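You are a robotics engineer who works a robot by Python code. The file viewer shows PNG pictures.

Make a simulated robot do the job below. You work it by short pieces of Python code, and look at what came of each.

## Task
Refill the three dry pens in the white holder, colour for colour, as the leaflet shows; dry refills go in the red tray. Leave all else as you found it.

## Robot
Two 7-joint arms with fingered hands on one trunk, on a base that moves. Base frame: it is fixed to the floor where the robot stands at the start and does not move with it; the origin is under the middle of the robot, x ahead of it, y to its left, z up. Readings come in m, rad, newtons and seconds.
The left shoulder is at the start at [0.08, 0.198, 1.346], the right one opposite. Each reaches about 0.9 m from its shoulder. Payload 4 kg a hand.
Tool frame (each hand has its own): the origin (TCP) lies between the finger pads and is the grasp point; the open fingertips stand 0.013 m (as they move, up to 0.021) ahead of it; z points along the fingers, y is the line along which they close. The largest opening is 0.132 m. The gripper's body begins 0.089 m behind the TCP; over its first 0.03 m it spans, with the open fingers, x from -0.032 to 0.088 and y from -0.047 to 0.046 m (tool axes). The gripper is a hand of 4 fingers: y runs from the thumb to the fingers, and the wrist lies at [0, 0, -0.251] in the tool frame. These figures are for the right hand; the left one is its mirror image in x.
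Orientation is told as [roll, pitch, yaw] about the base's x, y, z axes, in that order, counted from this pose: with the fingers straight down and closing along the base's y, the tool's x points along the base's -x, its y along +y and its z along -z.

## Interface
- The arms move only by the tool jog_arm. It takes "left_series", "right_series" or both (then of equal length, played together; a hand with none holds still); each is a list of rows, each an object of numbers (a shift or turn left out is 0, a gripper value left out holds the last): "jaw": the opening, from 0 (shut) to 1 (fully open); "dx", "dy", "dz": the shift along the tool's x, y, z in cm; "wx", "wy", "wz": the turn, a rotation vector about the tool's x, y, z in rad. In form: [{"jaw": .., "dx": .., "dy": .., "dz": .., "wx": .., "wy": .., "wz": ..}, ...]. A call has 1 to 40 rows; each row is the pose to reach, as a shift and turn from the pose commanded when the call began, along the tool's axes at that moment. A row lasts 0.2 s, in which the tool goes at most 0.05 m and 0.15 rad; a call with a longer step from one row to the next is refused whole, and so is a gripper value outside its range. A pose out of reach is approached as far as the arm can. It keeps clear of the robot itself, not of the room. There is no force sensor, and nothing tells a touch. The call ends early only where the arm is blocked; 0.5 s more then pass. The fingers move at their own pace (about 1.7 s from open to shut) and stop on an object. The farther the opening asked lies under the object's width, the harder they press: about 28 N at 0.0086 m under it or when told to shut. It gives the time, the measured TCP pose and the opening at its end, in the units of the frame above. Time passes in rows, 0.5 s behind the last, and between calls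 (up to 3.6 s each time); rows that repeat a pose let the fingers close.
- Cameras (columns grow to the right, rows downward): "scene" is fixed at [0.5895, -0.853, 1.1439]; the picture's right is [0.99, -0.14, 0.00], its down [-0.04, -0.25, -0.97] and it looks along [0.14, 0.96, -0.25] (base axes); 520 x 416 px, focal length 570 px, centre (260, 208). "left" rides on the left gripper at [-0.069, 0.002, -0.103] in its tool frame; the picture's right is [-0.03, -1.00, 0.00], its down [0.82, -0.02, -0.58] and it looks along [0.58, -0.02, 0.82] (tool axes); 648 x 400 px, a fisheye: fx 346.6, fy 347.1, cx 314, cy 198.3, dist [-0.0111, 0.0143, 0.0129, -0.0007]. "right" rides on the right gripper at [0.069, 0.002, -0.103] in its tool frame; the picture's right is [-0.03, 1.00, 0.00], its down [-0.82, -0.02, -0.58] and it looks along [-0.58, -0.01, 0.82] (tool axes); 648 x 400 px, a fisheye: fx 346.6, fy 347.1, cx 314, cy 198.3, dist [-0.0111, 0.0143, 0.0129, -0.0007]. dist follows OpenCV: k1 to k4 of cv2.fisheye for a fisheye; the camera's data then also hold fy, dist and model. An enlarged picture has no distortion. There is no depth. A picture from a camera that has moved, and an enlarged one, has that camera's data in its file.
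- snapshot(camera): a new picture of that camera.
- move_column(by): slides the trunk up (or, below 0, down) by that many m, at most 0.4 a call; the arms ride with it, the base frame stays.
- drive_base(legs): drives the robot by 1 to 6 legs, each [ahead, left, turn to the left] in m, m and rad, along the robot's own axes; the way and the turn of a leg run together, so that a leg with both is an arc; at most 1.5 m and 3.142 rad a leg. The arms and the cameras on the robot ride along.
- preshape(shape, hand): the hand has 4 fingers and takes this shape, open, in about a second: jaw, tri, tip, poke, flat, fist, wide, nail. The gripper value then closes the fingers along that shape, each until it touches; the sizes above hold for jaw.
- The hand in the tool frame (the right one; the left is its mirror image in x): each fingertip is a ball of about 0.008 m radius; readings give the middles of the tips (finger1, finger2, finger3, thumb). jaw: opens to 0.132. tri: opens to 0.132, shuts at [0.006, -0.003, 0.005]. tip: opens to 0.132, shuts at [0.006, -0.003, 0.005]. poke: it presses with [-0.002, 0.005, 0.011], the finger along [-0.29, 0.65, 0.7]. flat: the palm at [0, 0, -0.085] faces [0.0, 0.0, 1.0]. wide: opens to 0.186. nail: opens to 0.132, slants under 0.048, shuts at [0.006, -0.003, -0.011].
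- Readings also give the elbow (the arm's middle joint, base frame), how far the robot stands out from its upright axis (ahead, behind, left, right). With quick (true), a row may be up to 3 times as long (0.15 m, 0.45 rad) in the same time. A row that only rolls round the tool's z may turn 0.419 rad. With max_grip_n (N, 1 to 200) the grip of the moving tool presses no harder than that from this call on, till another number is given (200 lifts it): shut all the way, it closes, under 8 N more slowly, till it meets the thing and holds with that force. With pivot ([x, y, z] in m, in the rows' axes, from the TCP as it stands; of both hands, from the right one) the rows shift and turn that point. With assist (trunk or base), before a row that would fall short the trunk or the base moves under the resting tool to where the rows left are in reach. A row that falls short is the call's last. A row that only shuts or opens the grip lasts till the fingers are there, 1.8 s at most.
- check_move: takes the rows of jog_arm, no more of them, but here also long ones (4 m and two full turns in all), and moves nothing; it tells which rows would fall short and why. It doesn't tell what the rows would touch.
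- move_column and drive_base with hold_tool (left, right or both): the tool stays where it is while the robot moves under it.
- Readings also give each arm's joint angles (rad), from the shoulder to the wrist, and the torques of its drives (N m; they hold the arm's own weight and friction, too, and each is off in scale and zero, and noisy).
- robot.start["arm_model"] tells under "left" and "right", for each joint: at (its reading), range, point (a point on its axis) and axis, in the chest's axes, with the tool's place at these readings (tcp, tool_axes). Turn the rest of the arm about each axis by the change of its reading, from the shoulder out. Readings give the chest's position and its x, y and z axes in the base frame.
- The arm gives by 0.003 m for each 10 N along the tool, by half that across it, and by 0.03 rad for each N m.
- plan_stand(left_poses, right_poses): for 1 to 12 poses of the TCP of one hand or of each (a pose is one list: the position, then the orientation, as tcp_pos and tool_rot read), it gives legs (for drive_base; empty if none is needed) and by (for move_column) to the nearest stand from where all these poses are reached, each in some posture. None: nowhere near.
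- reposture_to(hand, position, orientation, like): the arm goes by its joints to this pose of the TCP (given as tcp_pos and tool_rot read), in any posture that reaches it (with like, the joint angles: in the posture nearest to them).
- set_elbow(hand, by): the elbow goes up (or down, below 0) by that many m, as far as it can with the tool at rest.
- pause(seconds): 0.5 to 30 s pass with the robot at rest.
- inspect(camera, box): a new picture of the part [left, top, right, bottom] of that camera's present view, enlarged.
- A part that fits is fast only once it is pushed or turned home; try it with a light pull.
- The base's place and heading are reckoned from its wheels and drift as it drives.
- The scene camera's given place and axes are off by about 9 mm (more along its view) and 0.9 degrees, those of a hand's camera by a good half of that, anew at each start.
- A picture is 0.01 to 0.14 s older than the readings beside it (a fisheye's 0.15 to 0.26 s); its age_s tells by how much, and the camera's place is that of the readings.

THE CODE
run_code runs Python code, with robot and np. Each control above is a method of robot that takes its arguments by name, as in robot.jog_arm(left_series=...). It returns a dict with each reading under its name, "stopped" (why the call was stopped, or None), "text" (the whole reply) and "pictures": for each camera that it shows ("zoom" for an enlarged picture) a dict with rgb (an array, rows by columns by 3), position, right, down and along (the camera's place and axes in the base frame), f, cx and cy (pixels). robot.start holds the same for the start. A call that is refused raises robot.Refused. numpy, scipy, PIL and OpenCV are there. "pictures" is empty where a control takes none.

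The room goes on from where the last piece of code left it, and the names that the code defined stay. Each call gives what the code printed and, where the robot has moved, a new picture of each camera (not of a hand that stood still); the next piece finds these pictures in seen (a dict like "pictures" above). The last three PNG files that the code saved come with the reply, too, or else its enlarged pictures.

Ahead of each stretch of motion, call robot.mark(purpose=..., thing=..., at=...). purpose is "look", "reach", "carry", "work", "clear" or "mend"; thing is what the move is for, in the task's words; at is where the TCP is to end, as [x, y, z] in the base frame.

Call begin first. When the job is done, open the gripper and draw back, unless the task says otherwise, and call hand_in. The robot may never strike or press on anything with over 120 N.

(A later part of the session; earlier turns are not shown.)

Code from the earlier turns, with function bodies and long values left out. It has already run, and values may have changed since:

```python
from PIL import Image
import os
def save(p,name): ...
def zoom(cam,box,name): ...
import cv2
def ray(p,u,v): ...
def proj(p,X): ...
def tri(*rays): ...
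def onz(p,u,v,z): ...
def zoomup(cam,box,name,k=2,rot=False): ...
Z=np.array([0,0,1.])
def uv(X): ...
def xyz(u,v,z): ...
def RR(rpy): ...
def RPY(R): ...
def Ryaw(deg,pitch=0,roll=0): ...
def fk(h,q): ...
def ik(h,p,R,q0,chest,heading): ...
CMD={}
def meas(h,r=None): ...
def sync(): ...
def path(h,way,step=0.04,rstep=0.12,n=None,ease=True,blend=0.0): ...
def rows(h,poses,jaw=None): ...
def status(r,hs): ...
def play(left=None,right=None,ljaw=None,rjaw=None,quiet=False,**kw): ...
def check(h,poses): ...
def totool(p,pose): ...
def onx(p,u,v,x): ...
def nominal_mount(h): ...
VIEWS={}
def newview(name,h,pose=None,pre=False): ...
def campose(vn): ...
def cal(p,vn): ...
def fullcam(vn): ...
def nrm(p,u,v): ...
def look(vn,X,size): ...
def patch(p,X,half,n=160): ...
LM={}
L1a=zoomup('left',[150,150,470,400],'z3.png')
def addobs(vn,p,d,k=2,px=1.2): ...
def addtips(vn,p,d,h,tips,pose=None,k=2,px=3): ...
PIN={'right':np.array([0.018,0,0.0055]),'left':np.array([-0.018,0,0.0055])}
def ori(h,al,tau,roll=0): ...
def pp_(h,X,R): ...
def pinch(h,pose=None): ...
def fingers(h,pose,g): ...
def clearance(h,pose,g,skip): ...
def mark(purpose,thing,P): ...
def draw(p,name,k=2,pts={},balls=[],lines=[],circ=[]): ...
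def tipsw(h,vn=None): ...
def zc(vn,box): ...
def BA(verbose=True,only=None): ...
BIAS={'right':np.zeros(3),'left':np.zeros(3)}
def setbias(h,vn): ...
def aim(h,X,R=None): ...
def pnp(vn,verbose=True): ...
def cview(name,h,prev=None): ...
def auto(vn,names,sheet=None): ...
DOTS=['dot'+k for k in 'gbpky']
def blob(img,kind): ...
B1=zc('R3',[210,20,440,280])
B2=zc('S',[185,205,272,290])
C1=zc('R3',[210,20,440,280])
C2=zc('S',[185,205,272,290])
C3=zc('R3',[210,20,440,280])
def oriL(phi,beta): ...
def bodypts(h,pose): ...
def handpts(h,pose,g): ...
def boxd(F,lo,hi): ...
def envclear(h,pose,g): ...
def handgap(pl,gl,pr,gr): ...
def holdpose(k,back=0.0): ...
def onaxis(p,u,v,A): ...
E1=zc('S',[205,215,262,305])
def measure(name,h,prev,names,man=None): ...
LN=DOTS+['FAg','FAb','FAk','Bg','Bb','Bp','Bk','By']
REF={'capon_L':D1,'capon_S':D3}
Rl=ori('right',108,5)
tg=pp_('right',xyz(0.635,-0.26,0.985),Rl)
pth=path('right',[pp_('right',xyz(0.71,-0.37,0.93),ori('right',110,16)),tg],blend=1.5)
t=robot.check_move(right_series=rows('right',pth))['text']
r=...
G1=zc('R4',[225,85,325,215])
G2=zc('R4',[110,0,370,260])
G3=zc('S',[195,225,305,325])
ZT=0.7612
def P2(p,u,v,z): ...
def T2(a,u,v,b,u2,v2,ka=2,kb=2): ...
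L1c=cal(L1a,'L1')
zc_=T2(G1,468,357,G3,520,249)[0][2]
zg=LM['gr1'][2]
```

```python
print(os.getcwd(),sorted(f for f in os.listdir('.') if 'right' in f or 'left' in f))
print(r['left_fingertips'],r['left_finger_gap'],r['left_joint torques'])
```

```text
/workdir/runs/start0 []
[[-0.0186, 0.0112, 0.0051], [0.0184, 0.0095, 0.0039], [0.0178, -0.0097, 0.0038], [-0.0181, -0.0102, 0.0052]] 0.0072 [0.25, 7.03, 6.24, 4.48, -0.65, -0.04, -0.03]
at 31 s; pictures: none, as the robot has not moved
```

```python
def crop(p,X,half,n=640,grid=True):
    img,Mx=patch(p,X,half,n);img=img.copy()
    if grid:
        for i in range(0,n,40):
            cv2.line(img,(i,0),(i,6),(255,0,0));cv2.line(img,(0,i),(6,i),(255,0,0))
    return img
T=LM['topg']
ims=[crop(cal(B2,'S'),T-Z*0.010,0.032),crop(cal(C2,'S'),T+Z*(0.0085-0.010),0.032),crop(cal(E1,'S'),T+Z*(0.0173-0.010),0.032),crop(cal(REF['capon_S'],'S'),T+Z*(0.0173-0.010),0.032)]
Image.fromarray(np.vstack([np.hstack(ims[:2]),np.hstack(ims[2:])])).save('z1.png')
cs=[cv2.resize(p['rgb'][220:460,160:440],None,fx=2.3,fy=2.3,interpolation=cv2.INTER_CUBIC) for p in(B1,C1,C3)]
Image.fromarray(np.vstack([np.hstack(cs[:2]),np.hstack([cs[2],(cs[1]//2+cs[2]//2)])])).save('z2.png')
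```

```text
at 31 s; pictures: z1.png, z2.png
```

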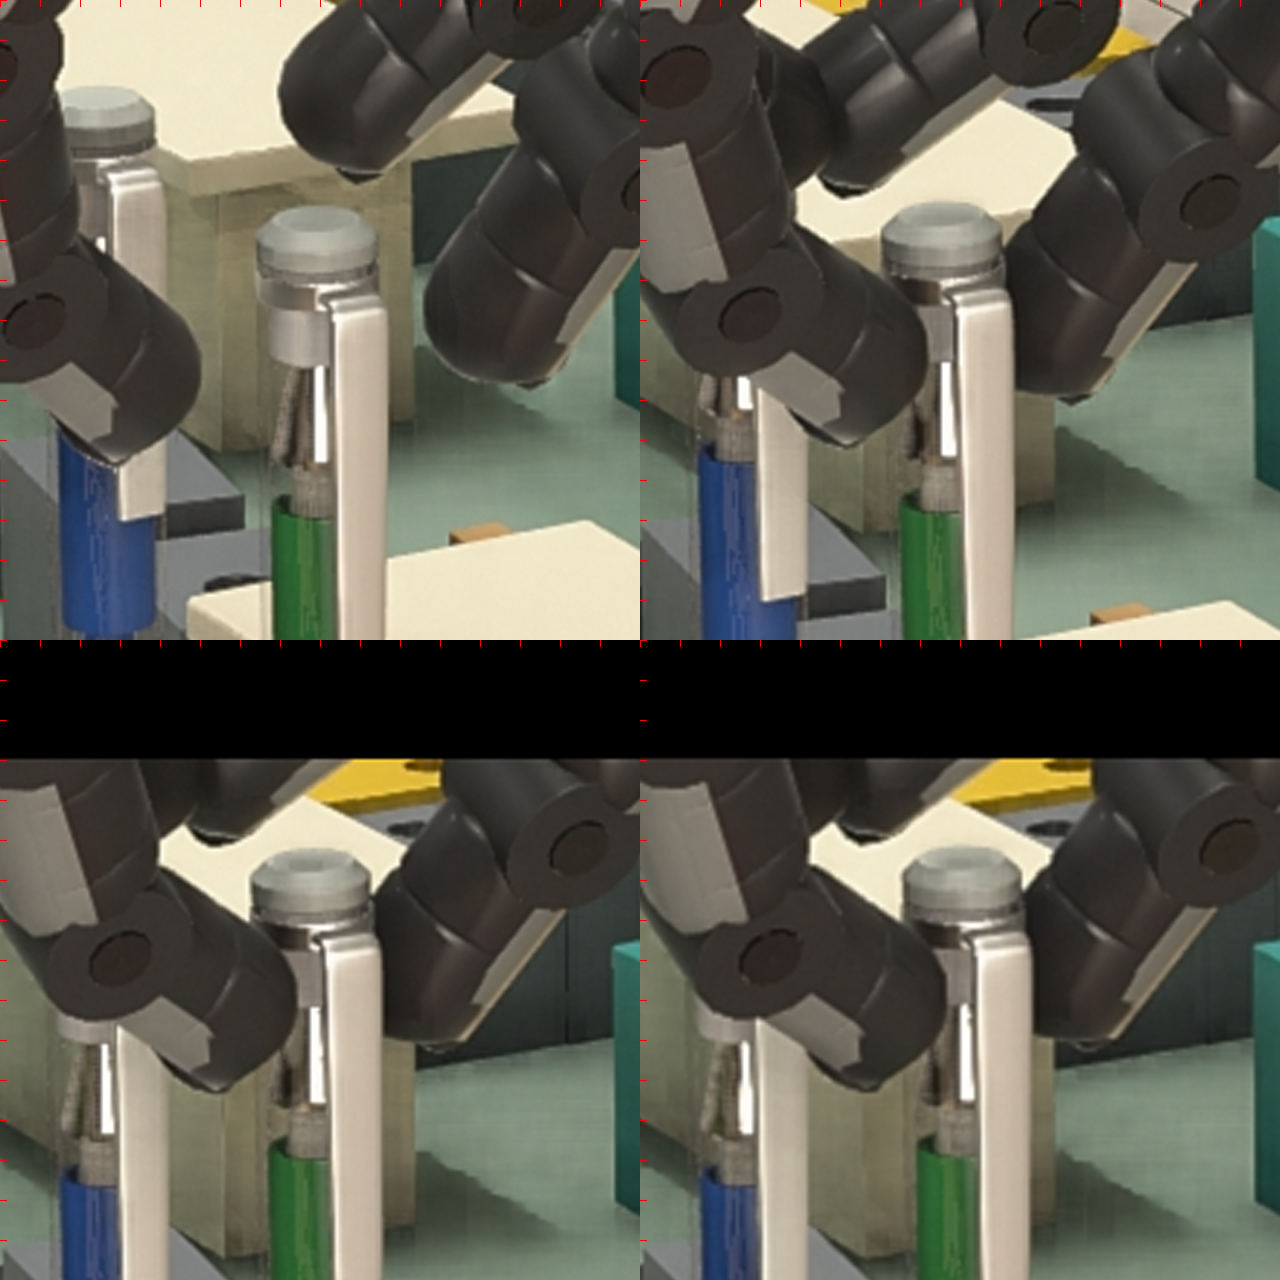

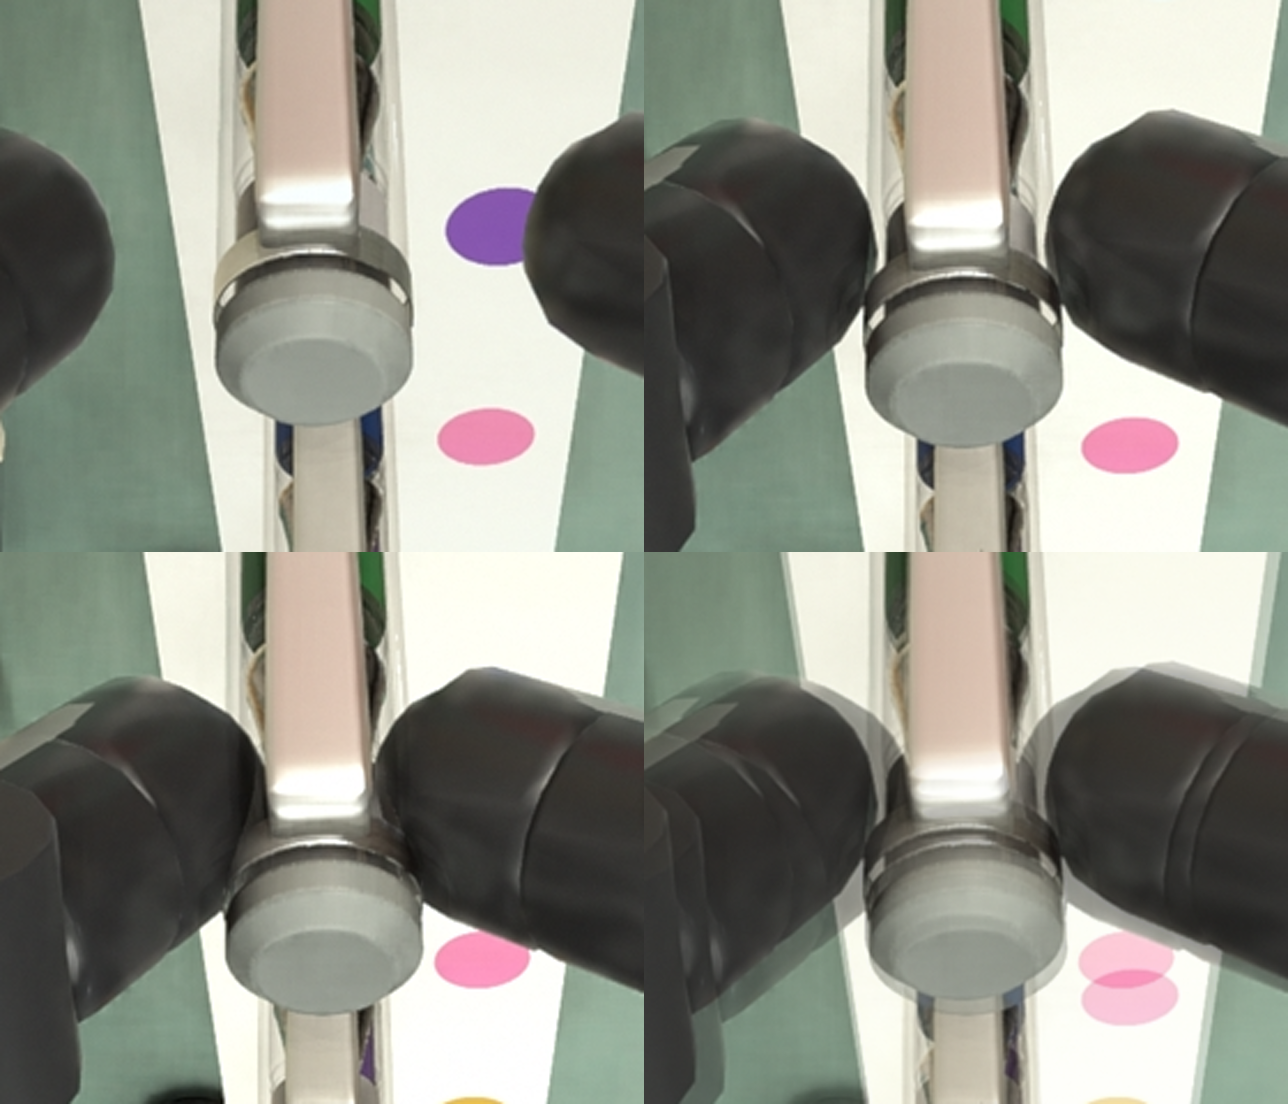

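```python
measure('L6','left',None,LN)
A=LM['holeg'].copy()
def ticks(A,z0,z1,st=5): return {'%d'%z:np.r_[A[:2],z/1000] for z in range(z0,z1+1,st)}
H1=look('S',np.r_[A[:2],0.89],0.09);draw(H1,'z1.png',pts=ticks(A,860,920))
H2=zc('L6',[250,0,410,160]);draw(H2,'z2.png',pts=ticks(A,860,920))
H3=zc('L6',[260,0,400,30]);draw(H3,'z3.png',pts=ticks(A,860,920))
```

```text
L6 auto ['dotg', 'dotp', 'dotk', 'FAg', 'FAb', 'FAk', 'Bb', 'Bp', 'Bk', 'By']
L6 e [ 0.1  1.   0.   2.5 -1.2  5. ] sd [0.1 0.1 0.2 0.9 0.5 0.4] res {'dotg': 0.8, 'dotp': 0.5, 'dotk': 0.7, 'FAg': 0.6, 'FAb': 0.3, 'FAk': 0.2, 'Bb': 0.1, 'Bp': 0.4, 'Bk': 0.2, 'By': 0.4}
true pinch [ 0.5861 -0.3223  0.8515] minus cmd [0.4 0.9 0. ]
at 31 s; pictures: z1.png, z2.png, z3.png
```

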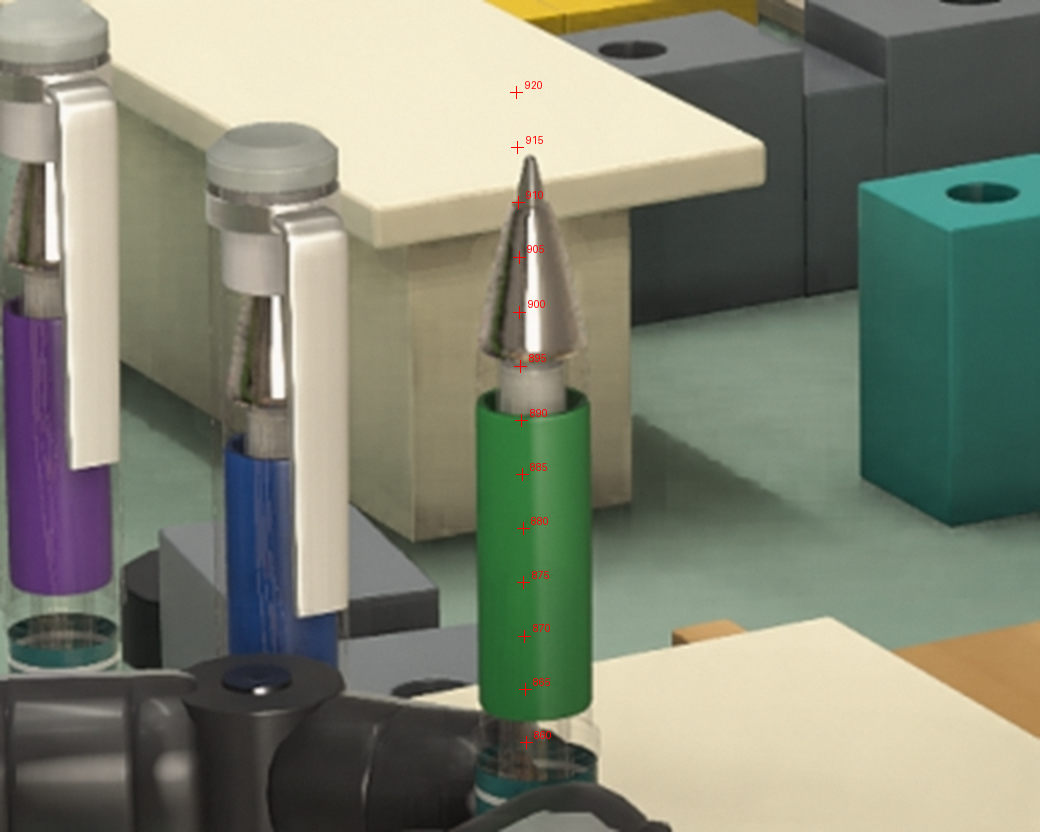

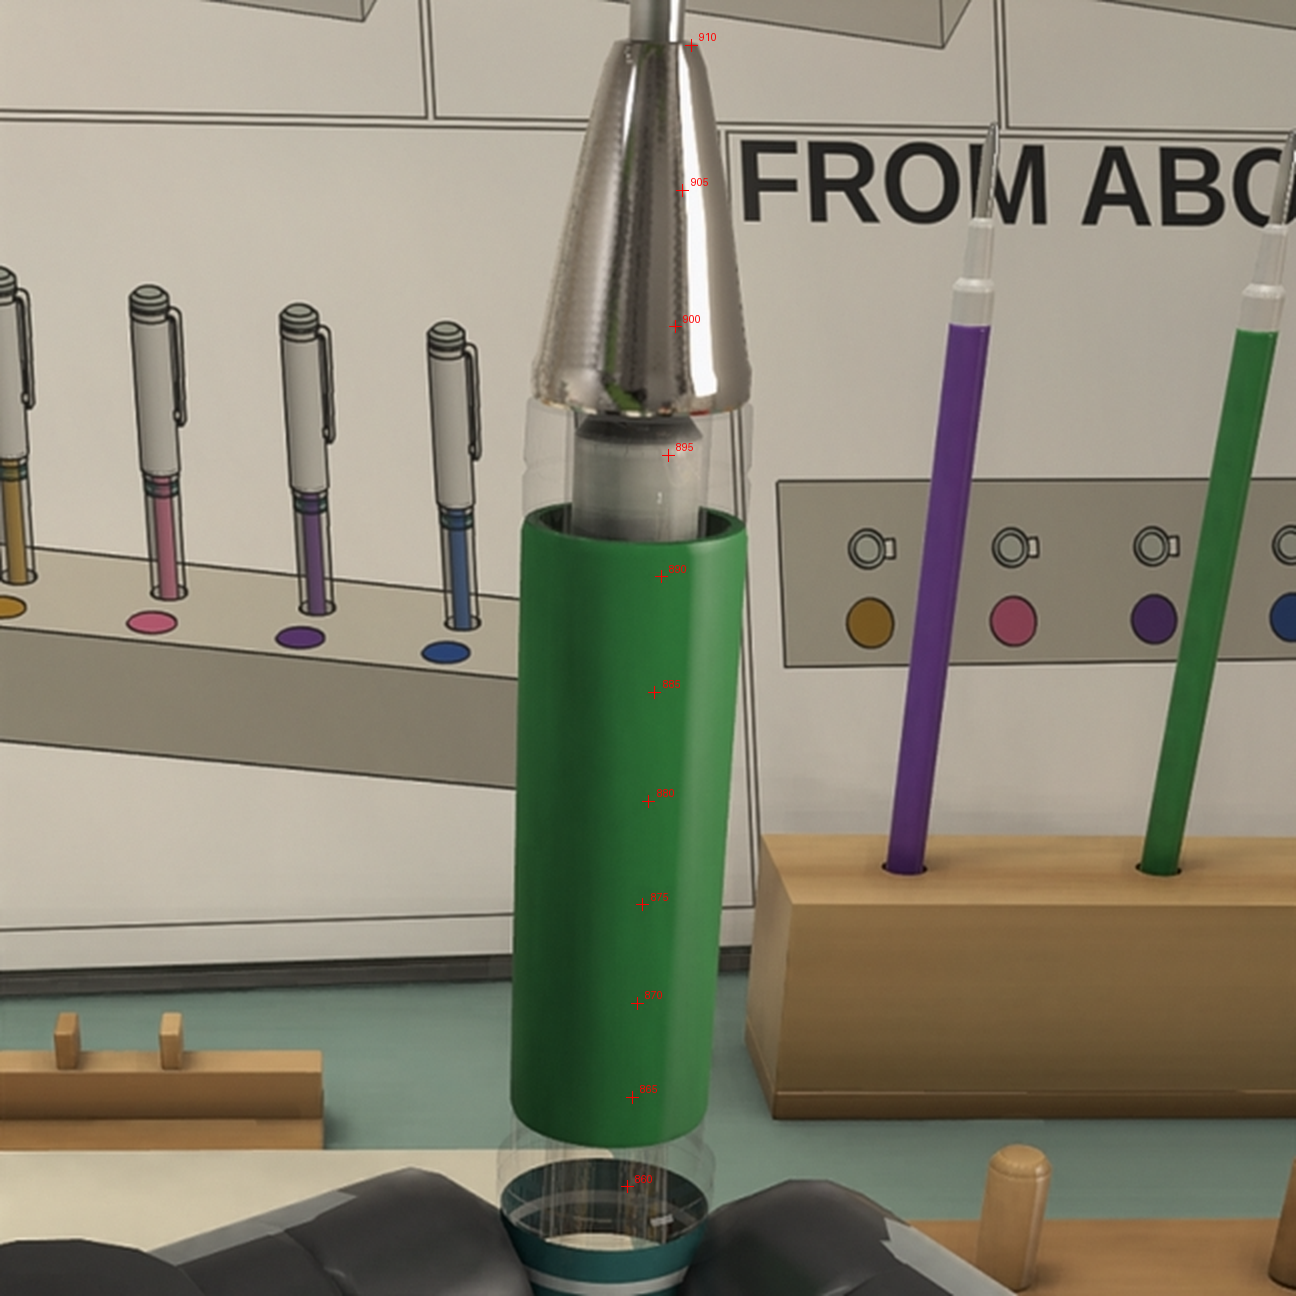

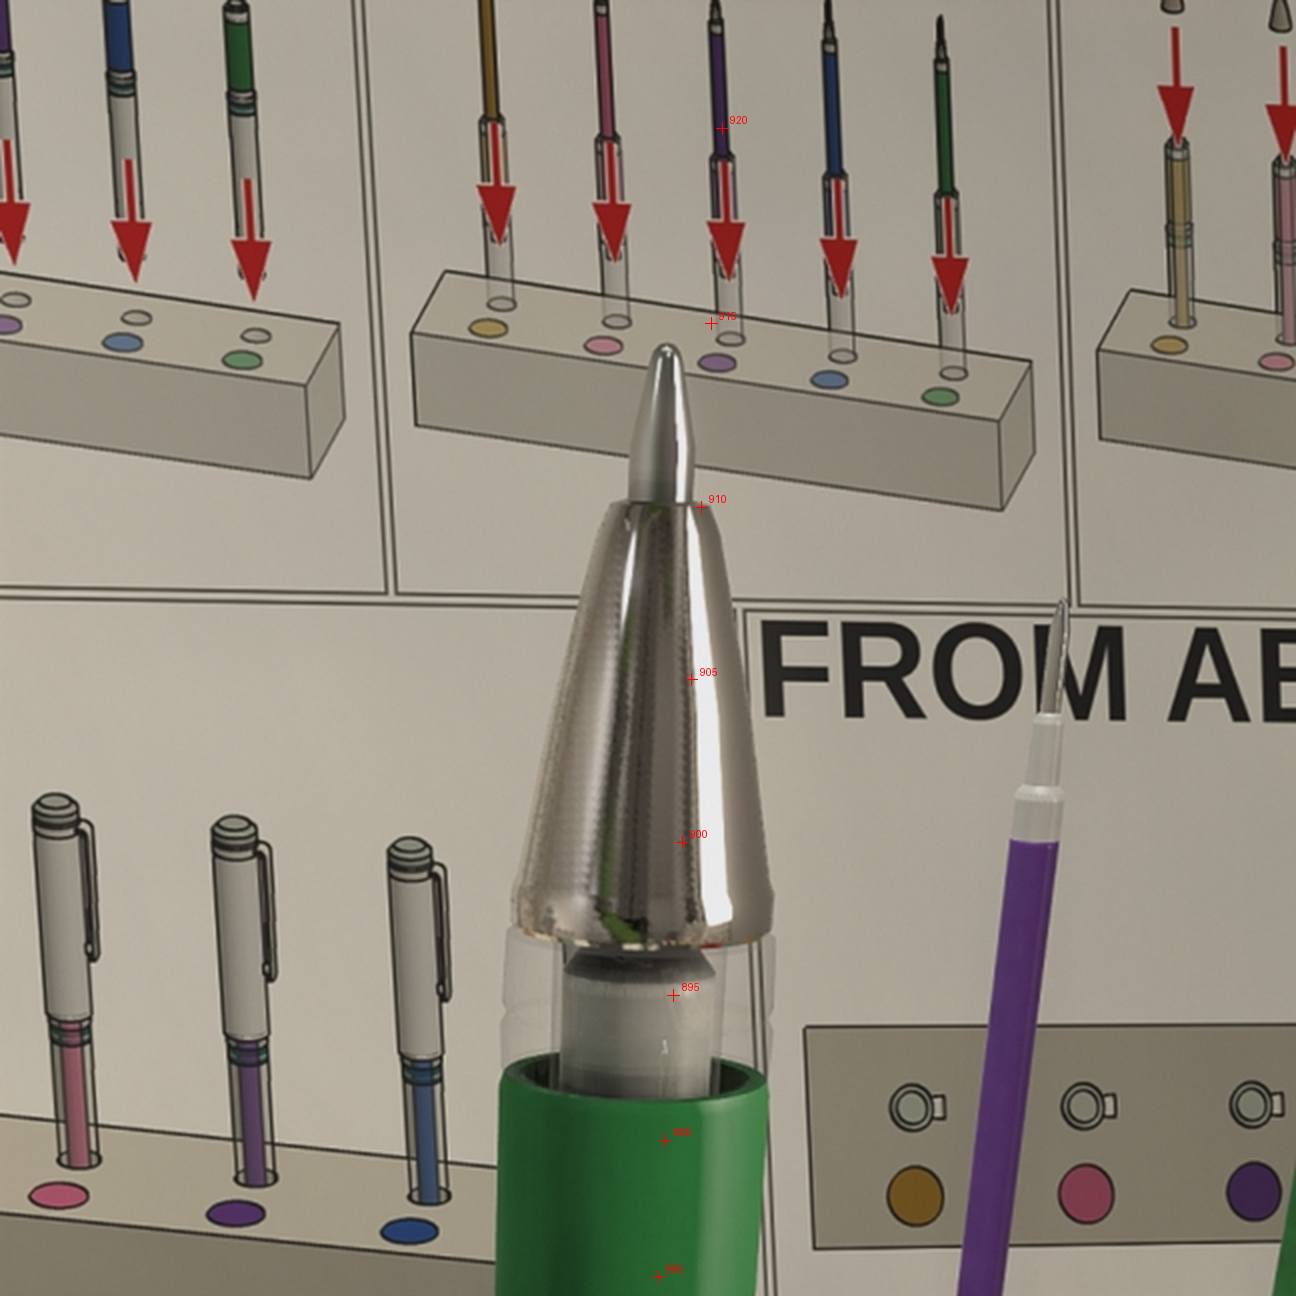

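```python
def TW(a,u,v,b,u2,v2,ka=2,kb=2):
    X,e=tri(ray(a,u/ka,v/ka),ray(b,u2/kb,v2/kb));print(uv(X),e);return X
tipX=TW(H1,531,155,H3,667,343);coneB=TW(H1,532,347,H3,643,935);gripT=TW(H1,533,402,H2,636,524);gripB=TW(H1,536,703,H2,609,1112)
AXD=(tipX-gripB)/np.linalg.norm(tipX-gripB);print('axis',uv(AXD))
RCONE=ori('right',110,6)
Xc=coneB+AXD*0.0085
print('clear',clearance('right',pp_('right',Xc,RCONE),0.018,'g'),clearance('right',pp_('right',Xc,RCONE),0,'g'),handgap(CMD['left'],0.006,pp_('right',Xc,RCONE),0.018))
BIAS['right']=np.zeros(3)
pth=path('right',[aim('right',Xc+Z*0.045,RCONE)],step=0.025)
sv=CMD['right'];CMD['right']=pth[-1];pth+=path('right',[aim('right',Xc+Z*0.001)],step=0.012);CMD['right']=sv
t=robot.check_move(right_series=rows('right',pth))['text'];print(len(pth),t)
if 'fall short' not in t:
    mark('reach','cone of the green pen',pth[-1][0])
    r=play(right=pth,rjaw=0.14)
    measure('R5','right',None,DOTS+['w1','w2','gr1','gr2','teal','By','Bk'])
    axl=[(coneB-AXD*0.03,coneB+AXD*0.03)]
    J1=zc('R5',[250,70,390,210]);draw(J1,'z1.png',pts=dict(tip=tipX,cone=coneB,**{k:LM[k] for k in('topb','topp','dotp','dotk')}),balls=tipsw('right','R5'))
    J2=look('S',Xc,0.08);draw(J2,'z2.png',balls=tipsw('right','R5'),lines=axl)
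    measure('L7','left',None,LN)
    J3=zc('L7',[260,0,400,60]);draw(J3,'z3.png',balls=tipsw('right','R5'),lines=axl)
```

```text
[ 0.5874 -0.3217  0.9141] [0.0003, 0.0003]
[ 0.5872 -0.3219  0.8965] [0.0002, 0.0002]
[ 0.5873 -0.3219  0.8915] [0.0003, 0.0003]
[ 0.5871 -0.3219  0.8633] [0.0002, 0.0002]
axis [0.0052 0.0033 1.    ]
clear 6.4 1.8 0.03928455168917725
10 every row is in reach
right fingertips at the last pose, as now bent (base frame): [[0.619, -0.101, 0.906], [0.607, -0.067, 0.908], [0.696, -0.035, 0.91], [0.708, -0.07, 0.906]]
right t 33.1 uvz [ 0.5864 -0.3061  0.9118] err mm(uvz) [-1.4 -1.6 -1.5] rot err [-0.003 -0.008 -0.007] gap 0.0187
  tips [[0.0188, 0.0172, 0.0047], [-0.018, 0.0168, 0.0052], [-0.0182, -0.0171, 0.0051], [0.0186, -0.0164, 0.005]] 
  q [-0.208, -0.682, 1.237, 1.354, 2.325, 2.41, -0.667] chest [0.2578, -0.101, 1.3483]
R5 auto ['dotp', 'doty', 'w1', 'w2']
R5 e [ 0.2 -0.5 -0.5 -2.7 -0.2 -2.1] sd [0.5 0.4 0.8 2.1 3.1 1.6] res {'dotp': 0.1, 'doty': 0.5, 'w1': 1.0, 'w2': 0.6}
true pinch [ 0.5872 -0.3224  0.9055] minus cmd [-0.  -0.6 -0.5]
L7 auto ['dotg', 'dotp', 'dotk', 'FAg', 'FAb', 'FAk', 'Bb', 'Bp', 'Bk', 'By']
L7 e [ 0.1  0.7 -0.2  3.3 -0.5  4.7] sd [0.1 0.1 0.2 0.9 0.4 0.4] res {'dotg': 0.6, 'dotp': 0.5, 'dotk': 0.6, 'FAg': 0.7, 'FAb': 0.3, 'FAk': 0.2, 'Bb': 0.2, 'Bp': 0.4, 'Bk': 0.2, 'By': 0.4}
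true pinch [ 0.5861 -0.3226  0.8513] minus cmd [ 0.3  0.5 -0.1]
at 33 s; pictures: scene, right, z1.png, z2.png, z3.png
```

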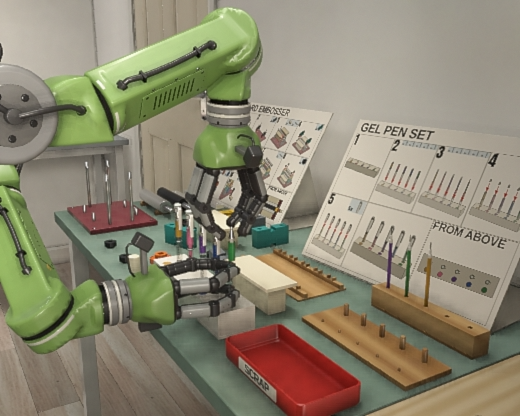

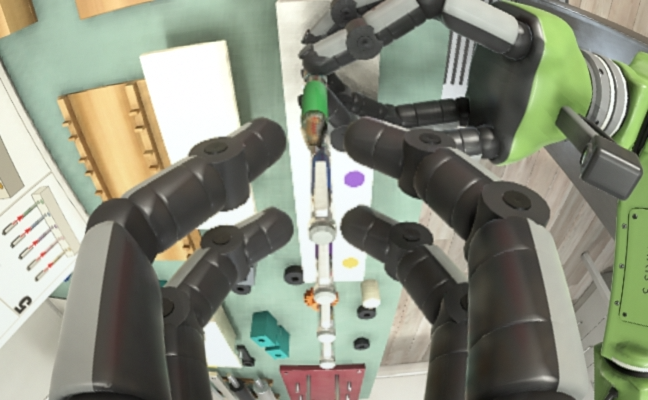

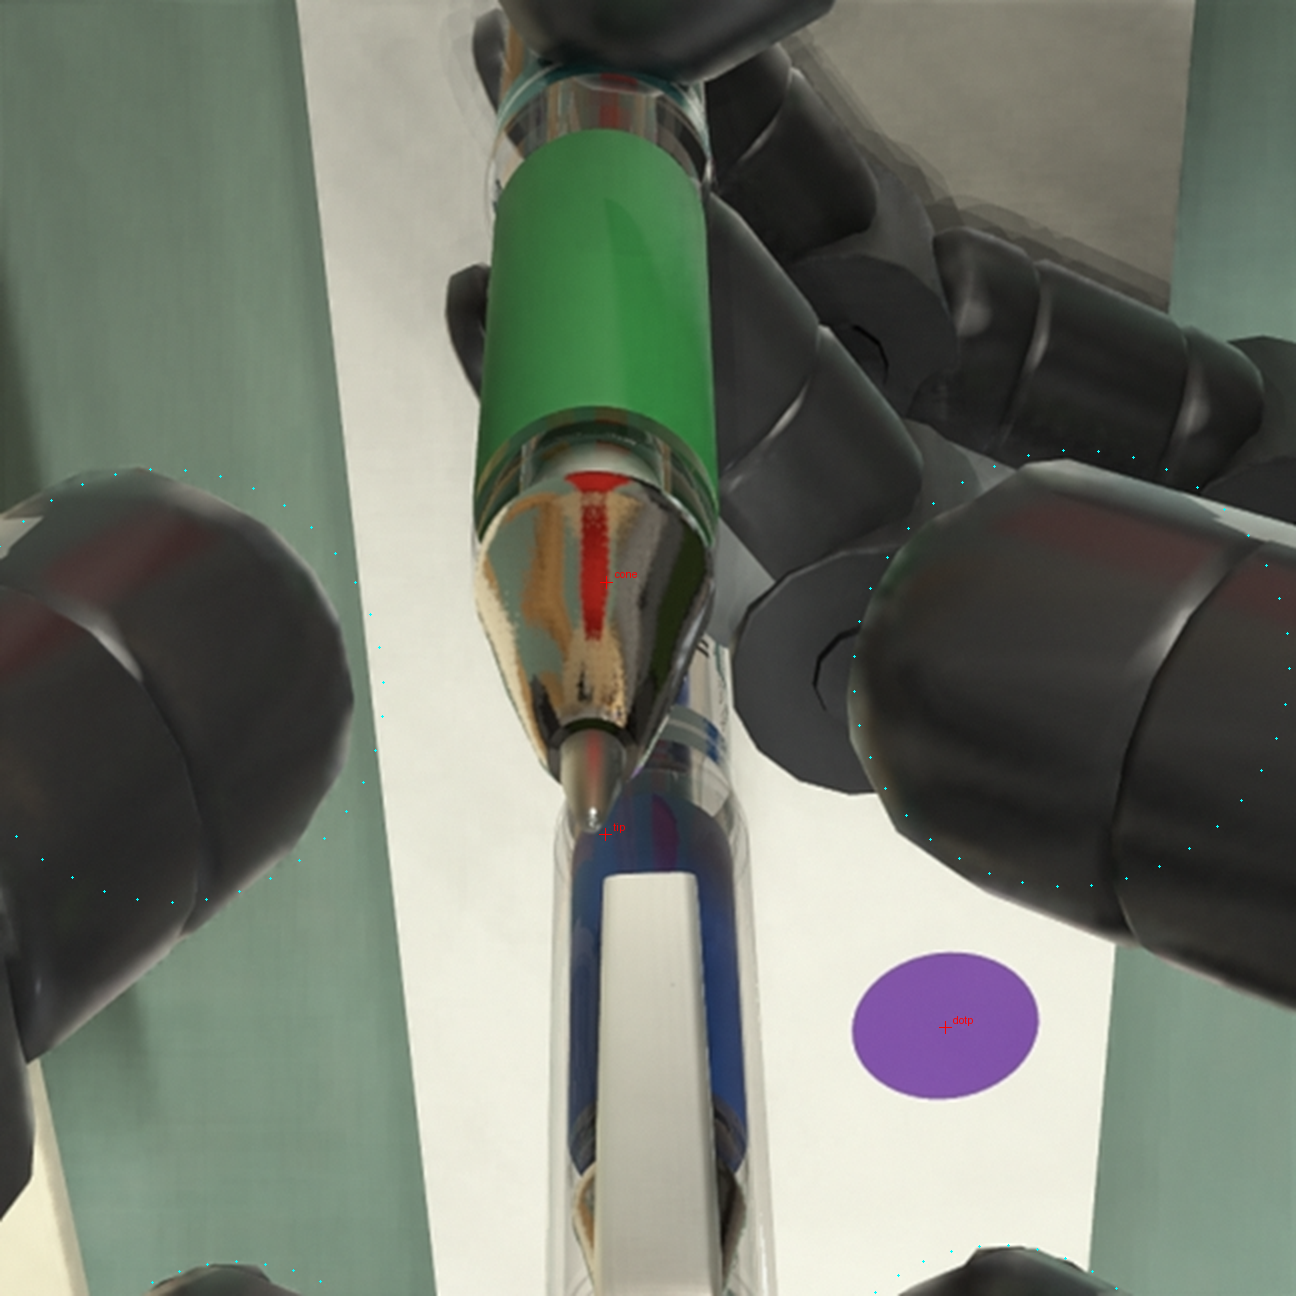

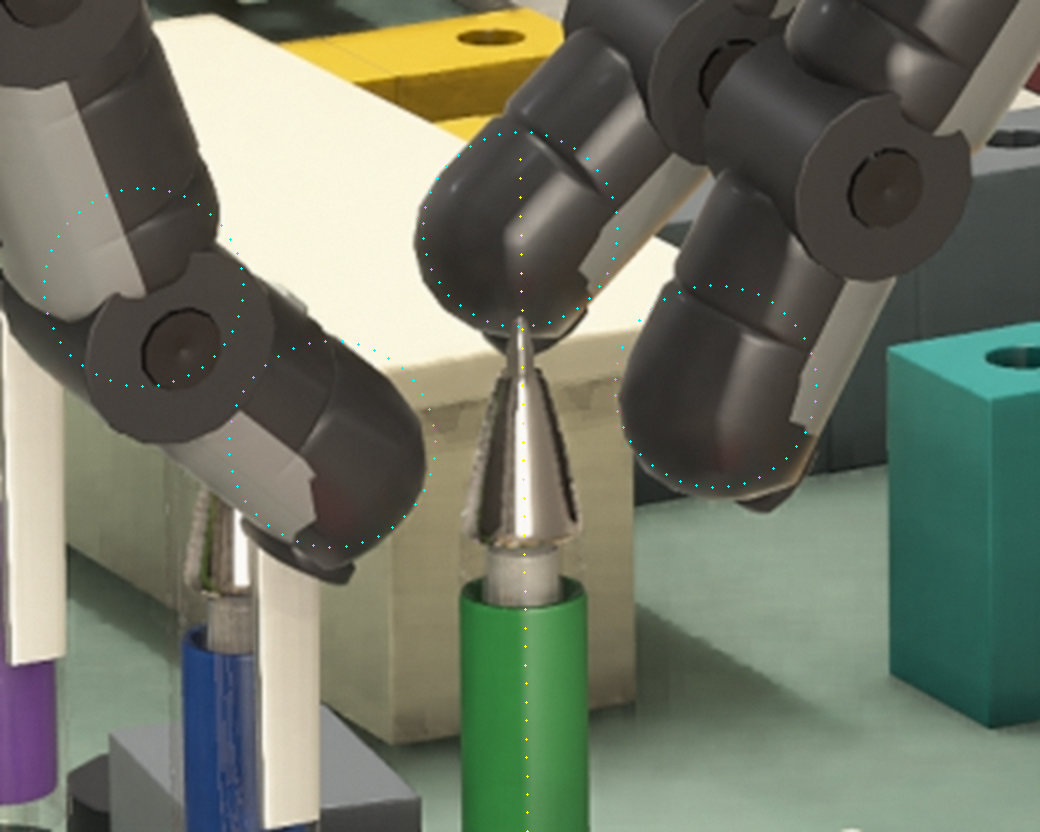

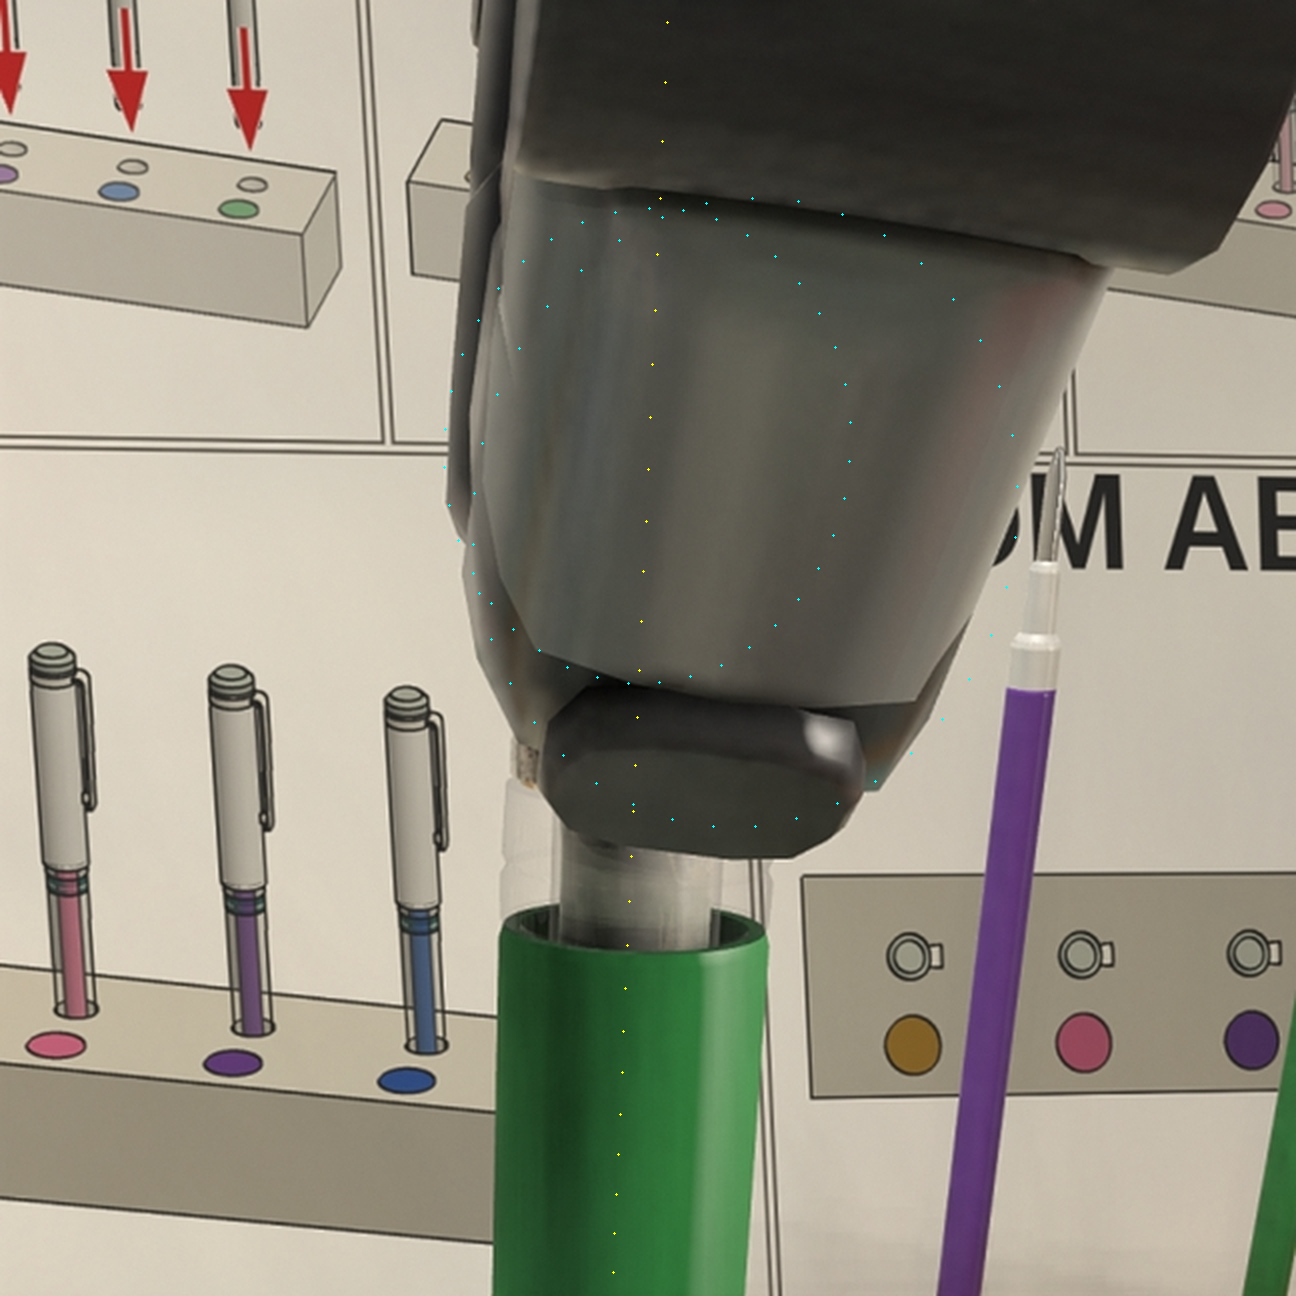

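```python
PIN['right']=np.array([0.0187,0,0.005])
def nudge(h,du,dv,dz,**kw):
    P=(CMD[h][0]+xyz(du,dv,dz)*1e-3,CMD[h][1]);return play(**{h:[P]},**kw)
def views3(X,axl,tag,rbox=(250,70,390,210),size=0.08):
    global J1,J2,J3
    measure('R'+tag,'right',None,DOTS+['w1','w2','gr1','gr2','teal','By','Bk']);measure('L'+tag,'left',None,LN)
    for vn in('R'+tag,'L'+tag): VIEWS[vn]['use']=False
    J1=zc('R'+tag,rbox);draw(J1,'z1.png',lines=axl,k=2)
    J2=look('S',X,size);draw(J2,'z2.png',lines=axl)
    J3=zc('L'+tag,[260,0,400,60]);draw(J3,'z3.png',lines=axl)
r=nudge('right',0.4,1.3,0)
views3(Xc,axl,'8')
```

```text
right t 33.8 uvz [ 0.5866 -0.3042  0.9125] err mm(uvz) [-1.6 -1.  -0.8] rot err [-0.004 -0.007 -0.006] gap 0.0187
  tips [[0.0188, 0.0172, 0.0047], [-0.018, 0.0168, 0.0052], [-0.0182, -0.0171, 0.0051], [0.0186, -0.0164, 0.005]] 
  q [-0.211, -0.677, 1.236, 1.354, 2.327, 2.409, -0.661] chest [0.2578, -0.101, 1.3483]
R8 auto ['dotp', 'doty', 'w1', 'w2', 'teal']
R8 e [ 0.6 -1.4 -1.5 -1.3 -0.4 -2.4] sd [0.5 0.4 0.8 1.9 3.1 1.3] res {'dotp': 0.3, 'doty': 0.8, 'w1': 0.3, 'w2': 1.5, 'teal': 1.4}
true pinch [ 0.5876 -0.3228  0.9049] minus cmd [-0.  -1.5 -1.5]
L8 auto ['dotg', 'dotp', 'dotk', 'FAg', 'FAb', 'FAk', 'Bb', 'Bp', 'Bk', 'By']
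L8 e [ 0.1  0.6 -0.1  3.4 -0.8  4.7] sd [0.1 0.1 0.2 0.9 0.4 0.4] res {'dotg': 0.6, 'dotp': 0.4, 'dotk': 0.5, 'FAg': 0.7, 'FAb': 0.3, 'FAk': 0.1, 'Bb': 0.1, 'Bp': 0.4, 'Bk': 0.2, 'By': 0.4}
true pinch [ 0.586  -0.3226  0.8514] minus cmd [ 0.3  0.5 -0.1]
at 34 s; pictures: scene, z1.png, z2.png, z3.png
```

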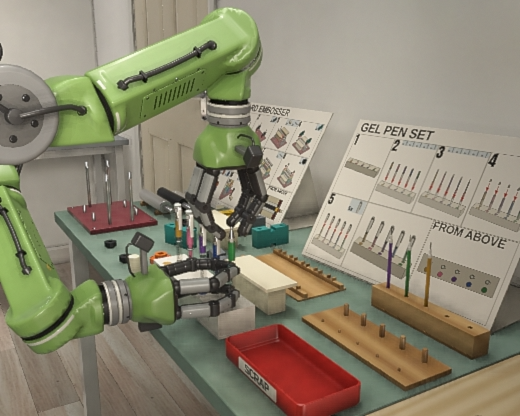

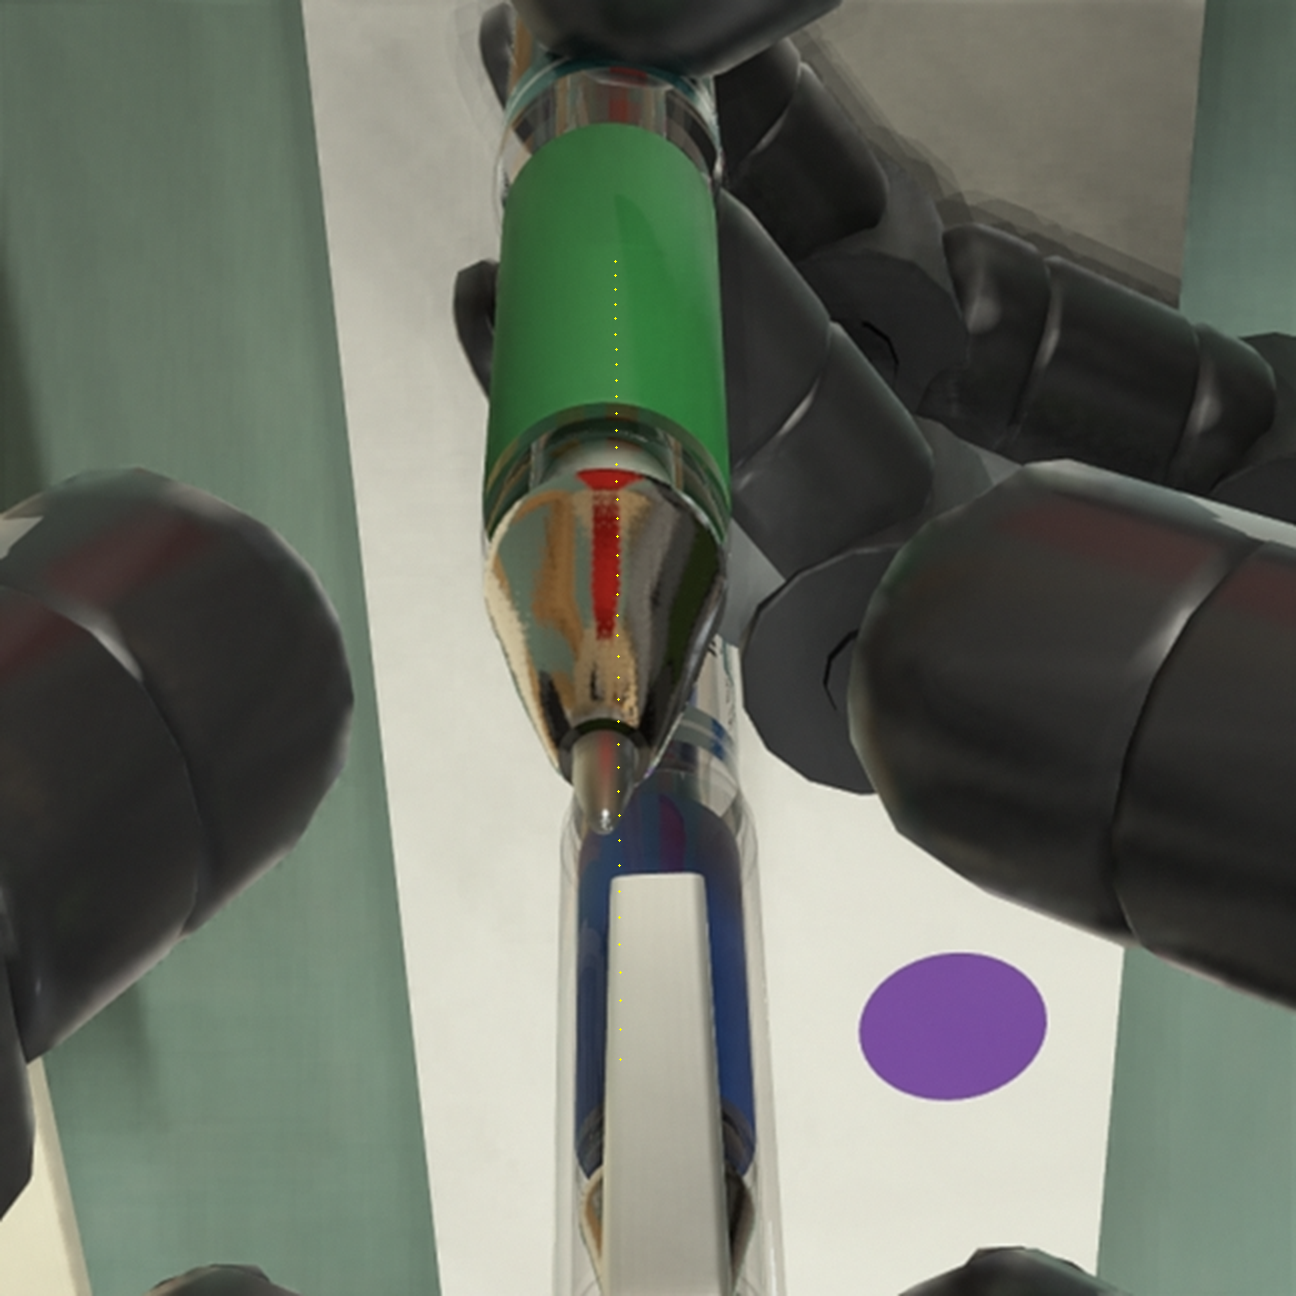

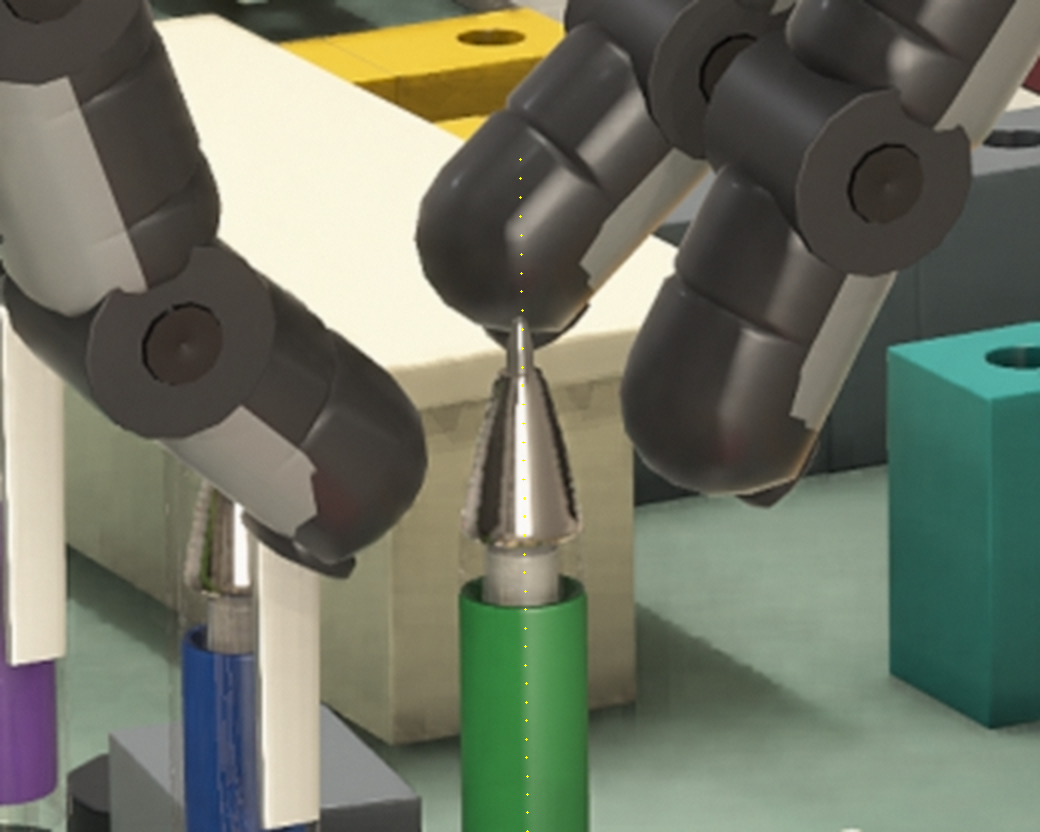

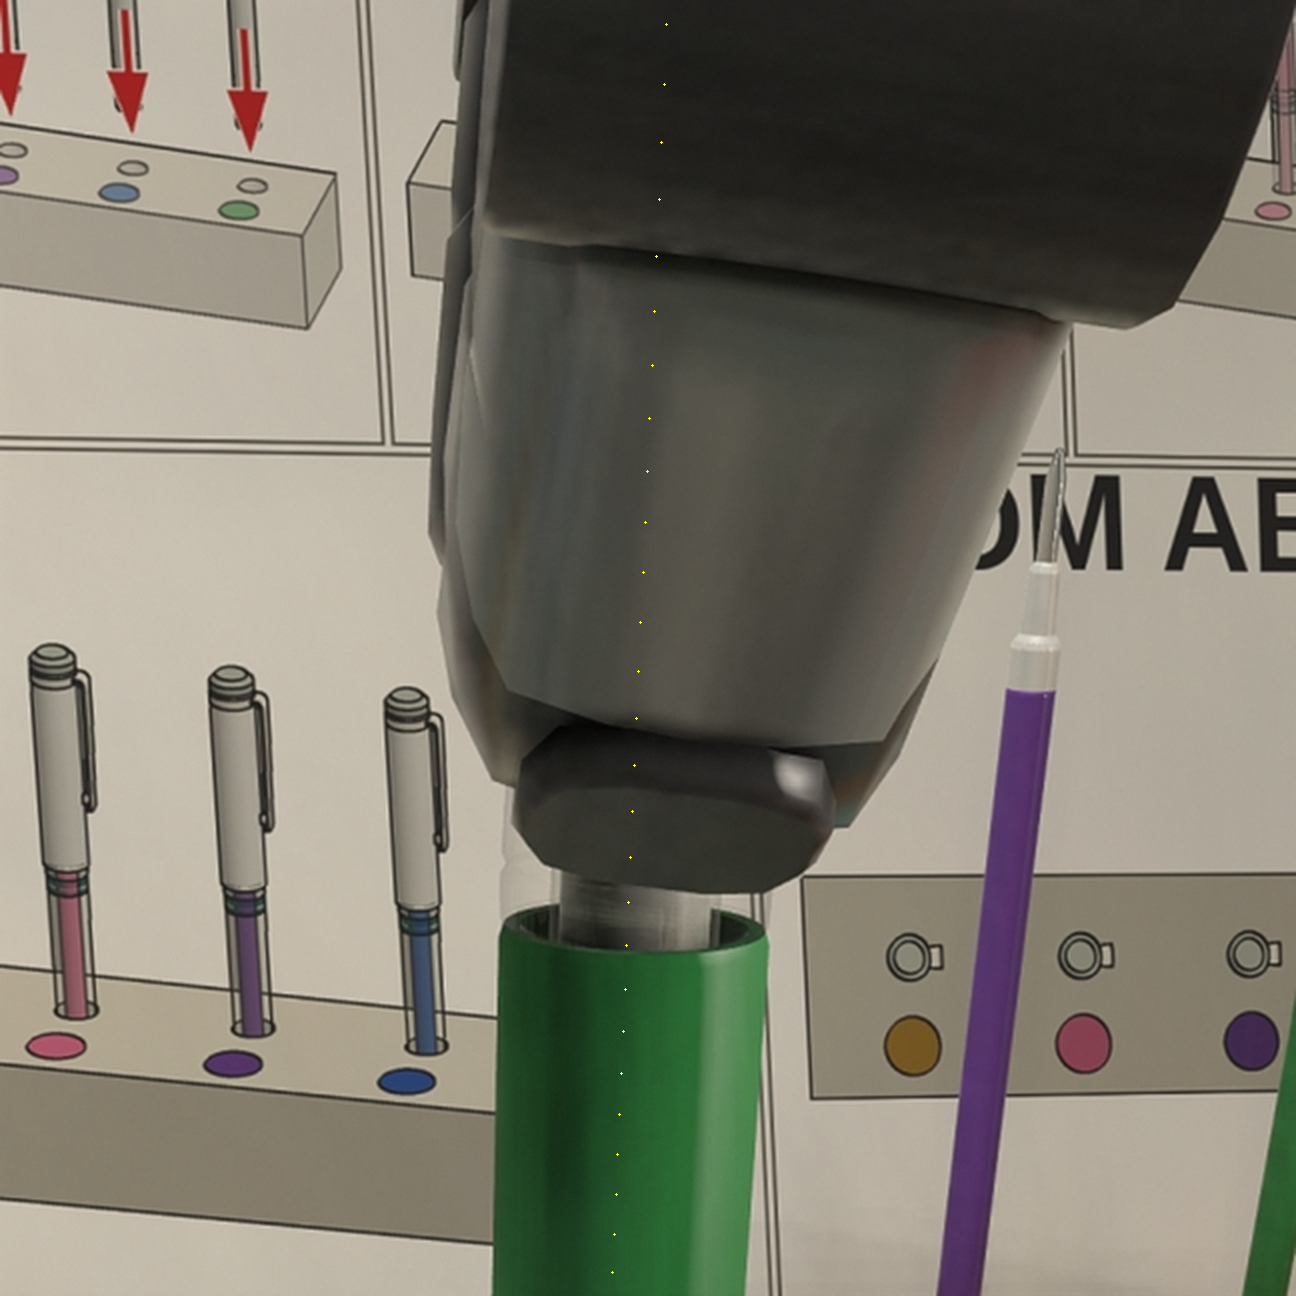

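```python
views3(Xc,axl,'9')
```

```text
R9 auto ['dotp', 'doty', 'w1', 'w2', 'teal']
R9 e [ 0.6 -1.4 -1.5 -1.3 -0.5 -2.4] sd [0.5 0.4 0.8 1.9 3.1 1.3] res {'dotp': 0.3, 'doty': 0.9, 'w1': 0.3, 'w2': 1.5, 'teal': 1.4}
true pinch [ 0.5876 -0.3228  0.9049] minus cmd [-0.  -1.5 -1.5]
L9 auto ['dotg', 'dotp', 'dotk', 'FAg', 'FAb', 'FAk', 'Bb', 'Bp', 'Bk', 'By']
L9 e [ 0.1  0.6 -0.1  3.4 -0.9  4.7] sd [0.1 0.1 0.2 0.9 0.4 0.4] res {'dotg': 0.6, 'dotp': 0.4, 'dotk': 0.5, 'FAg': 0.7, 'FAb': 0.3, 'FAk': 0.2, 'Bb': 0.1, 'Bp': 0.5, 'Bk': 0.2, 'By': 0.4}
true pinch [ 0.586  -0.3226  0.8514] minus cmd [ 0.3  0.5 -0.1]
at 34 s; pictures: z1.png, z2.png, z3.png
```

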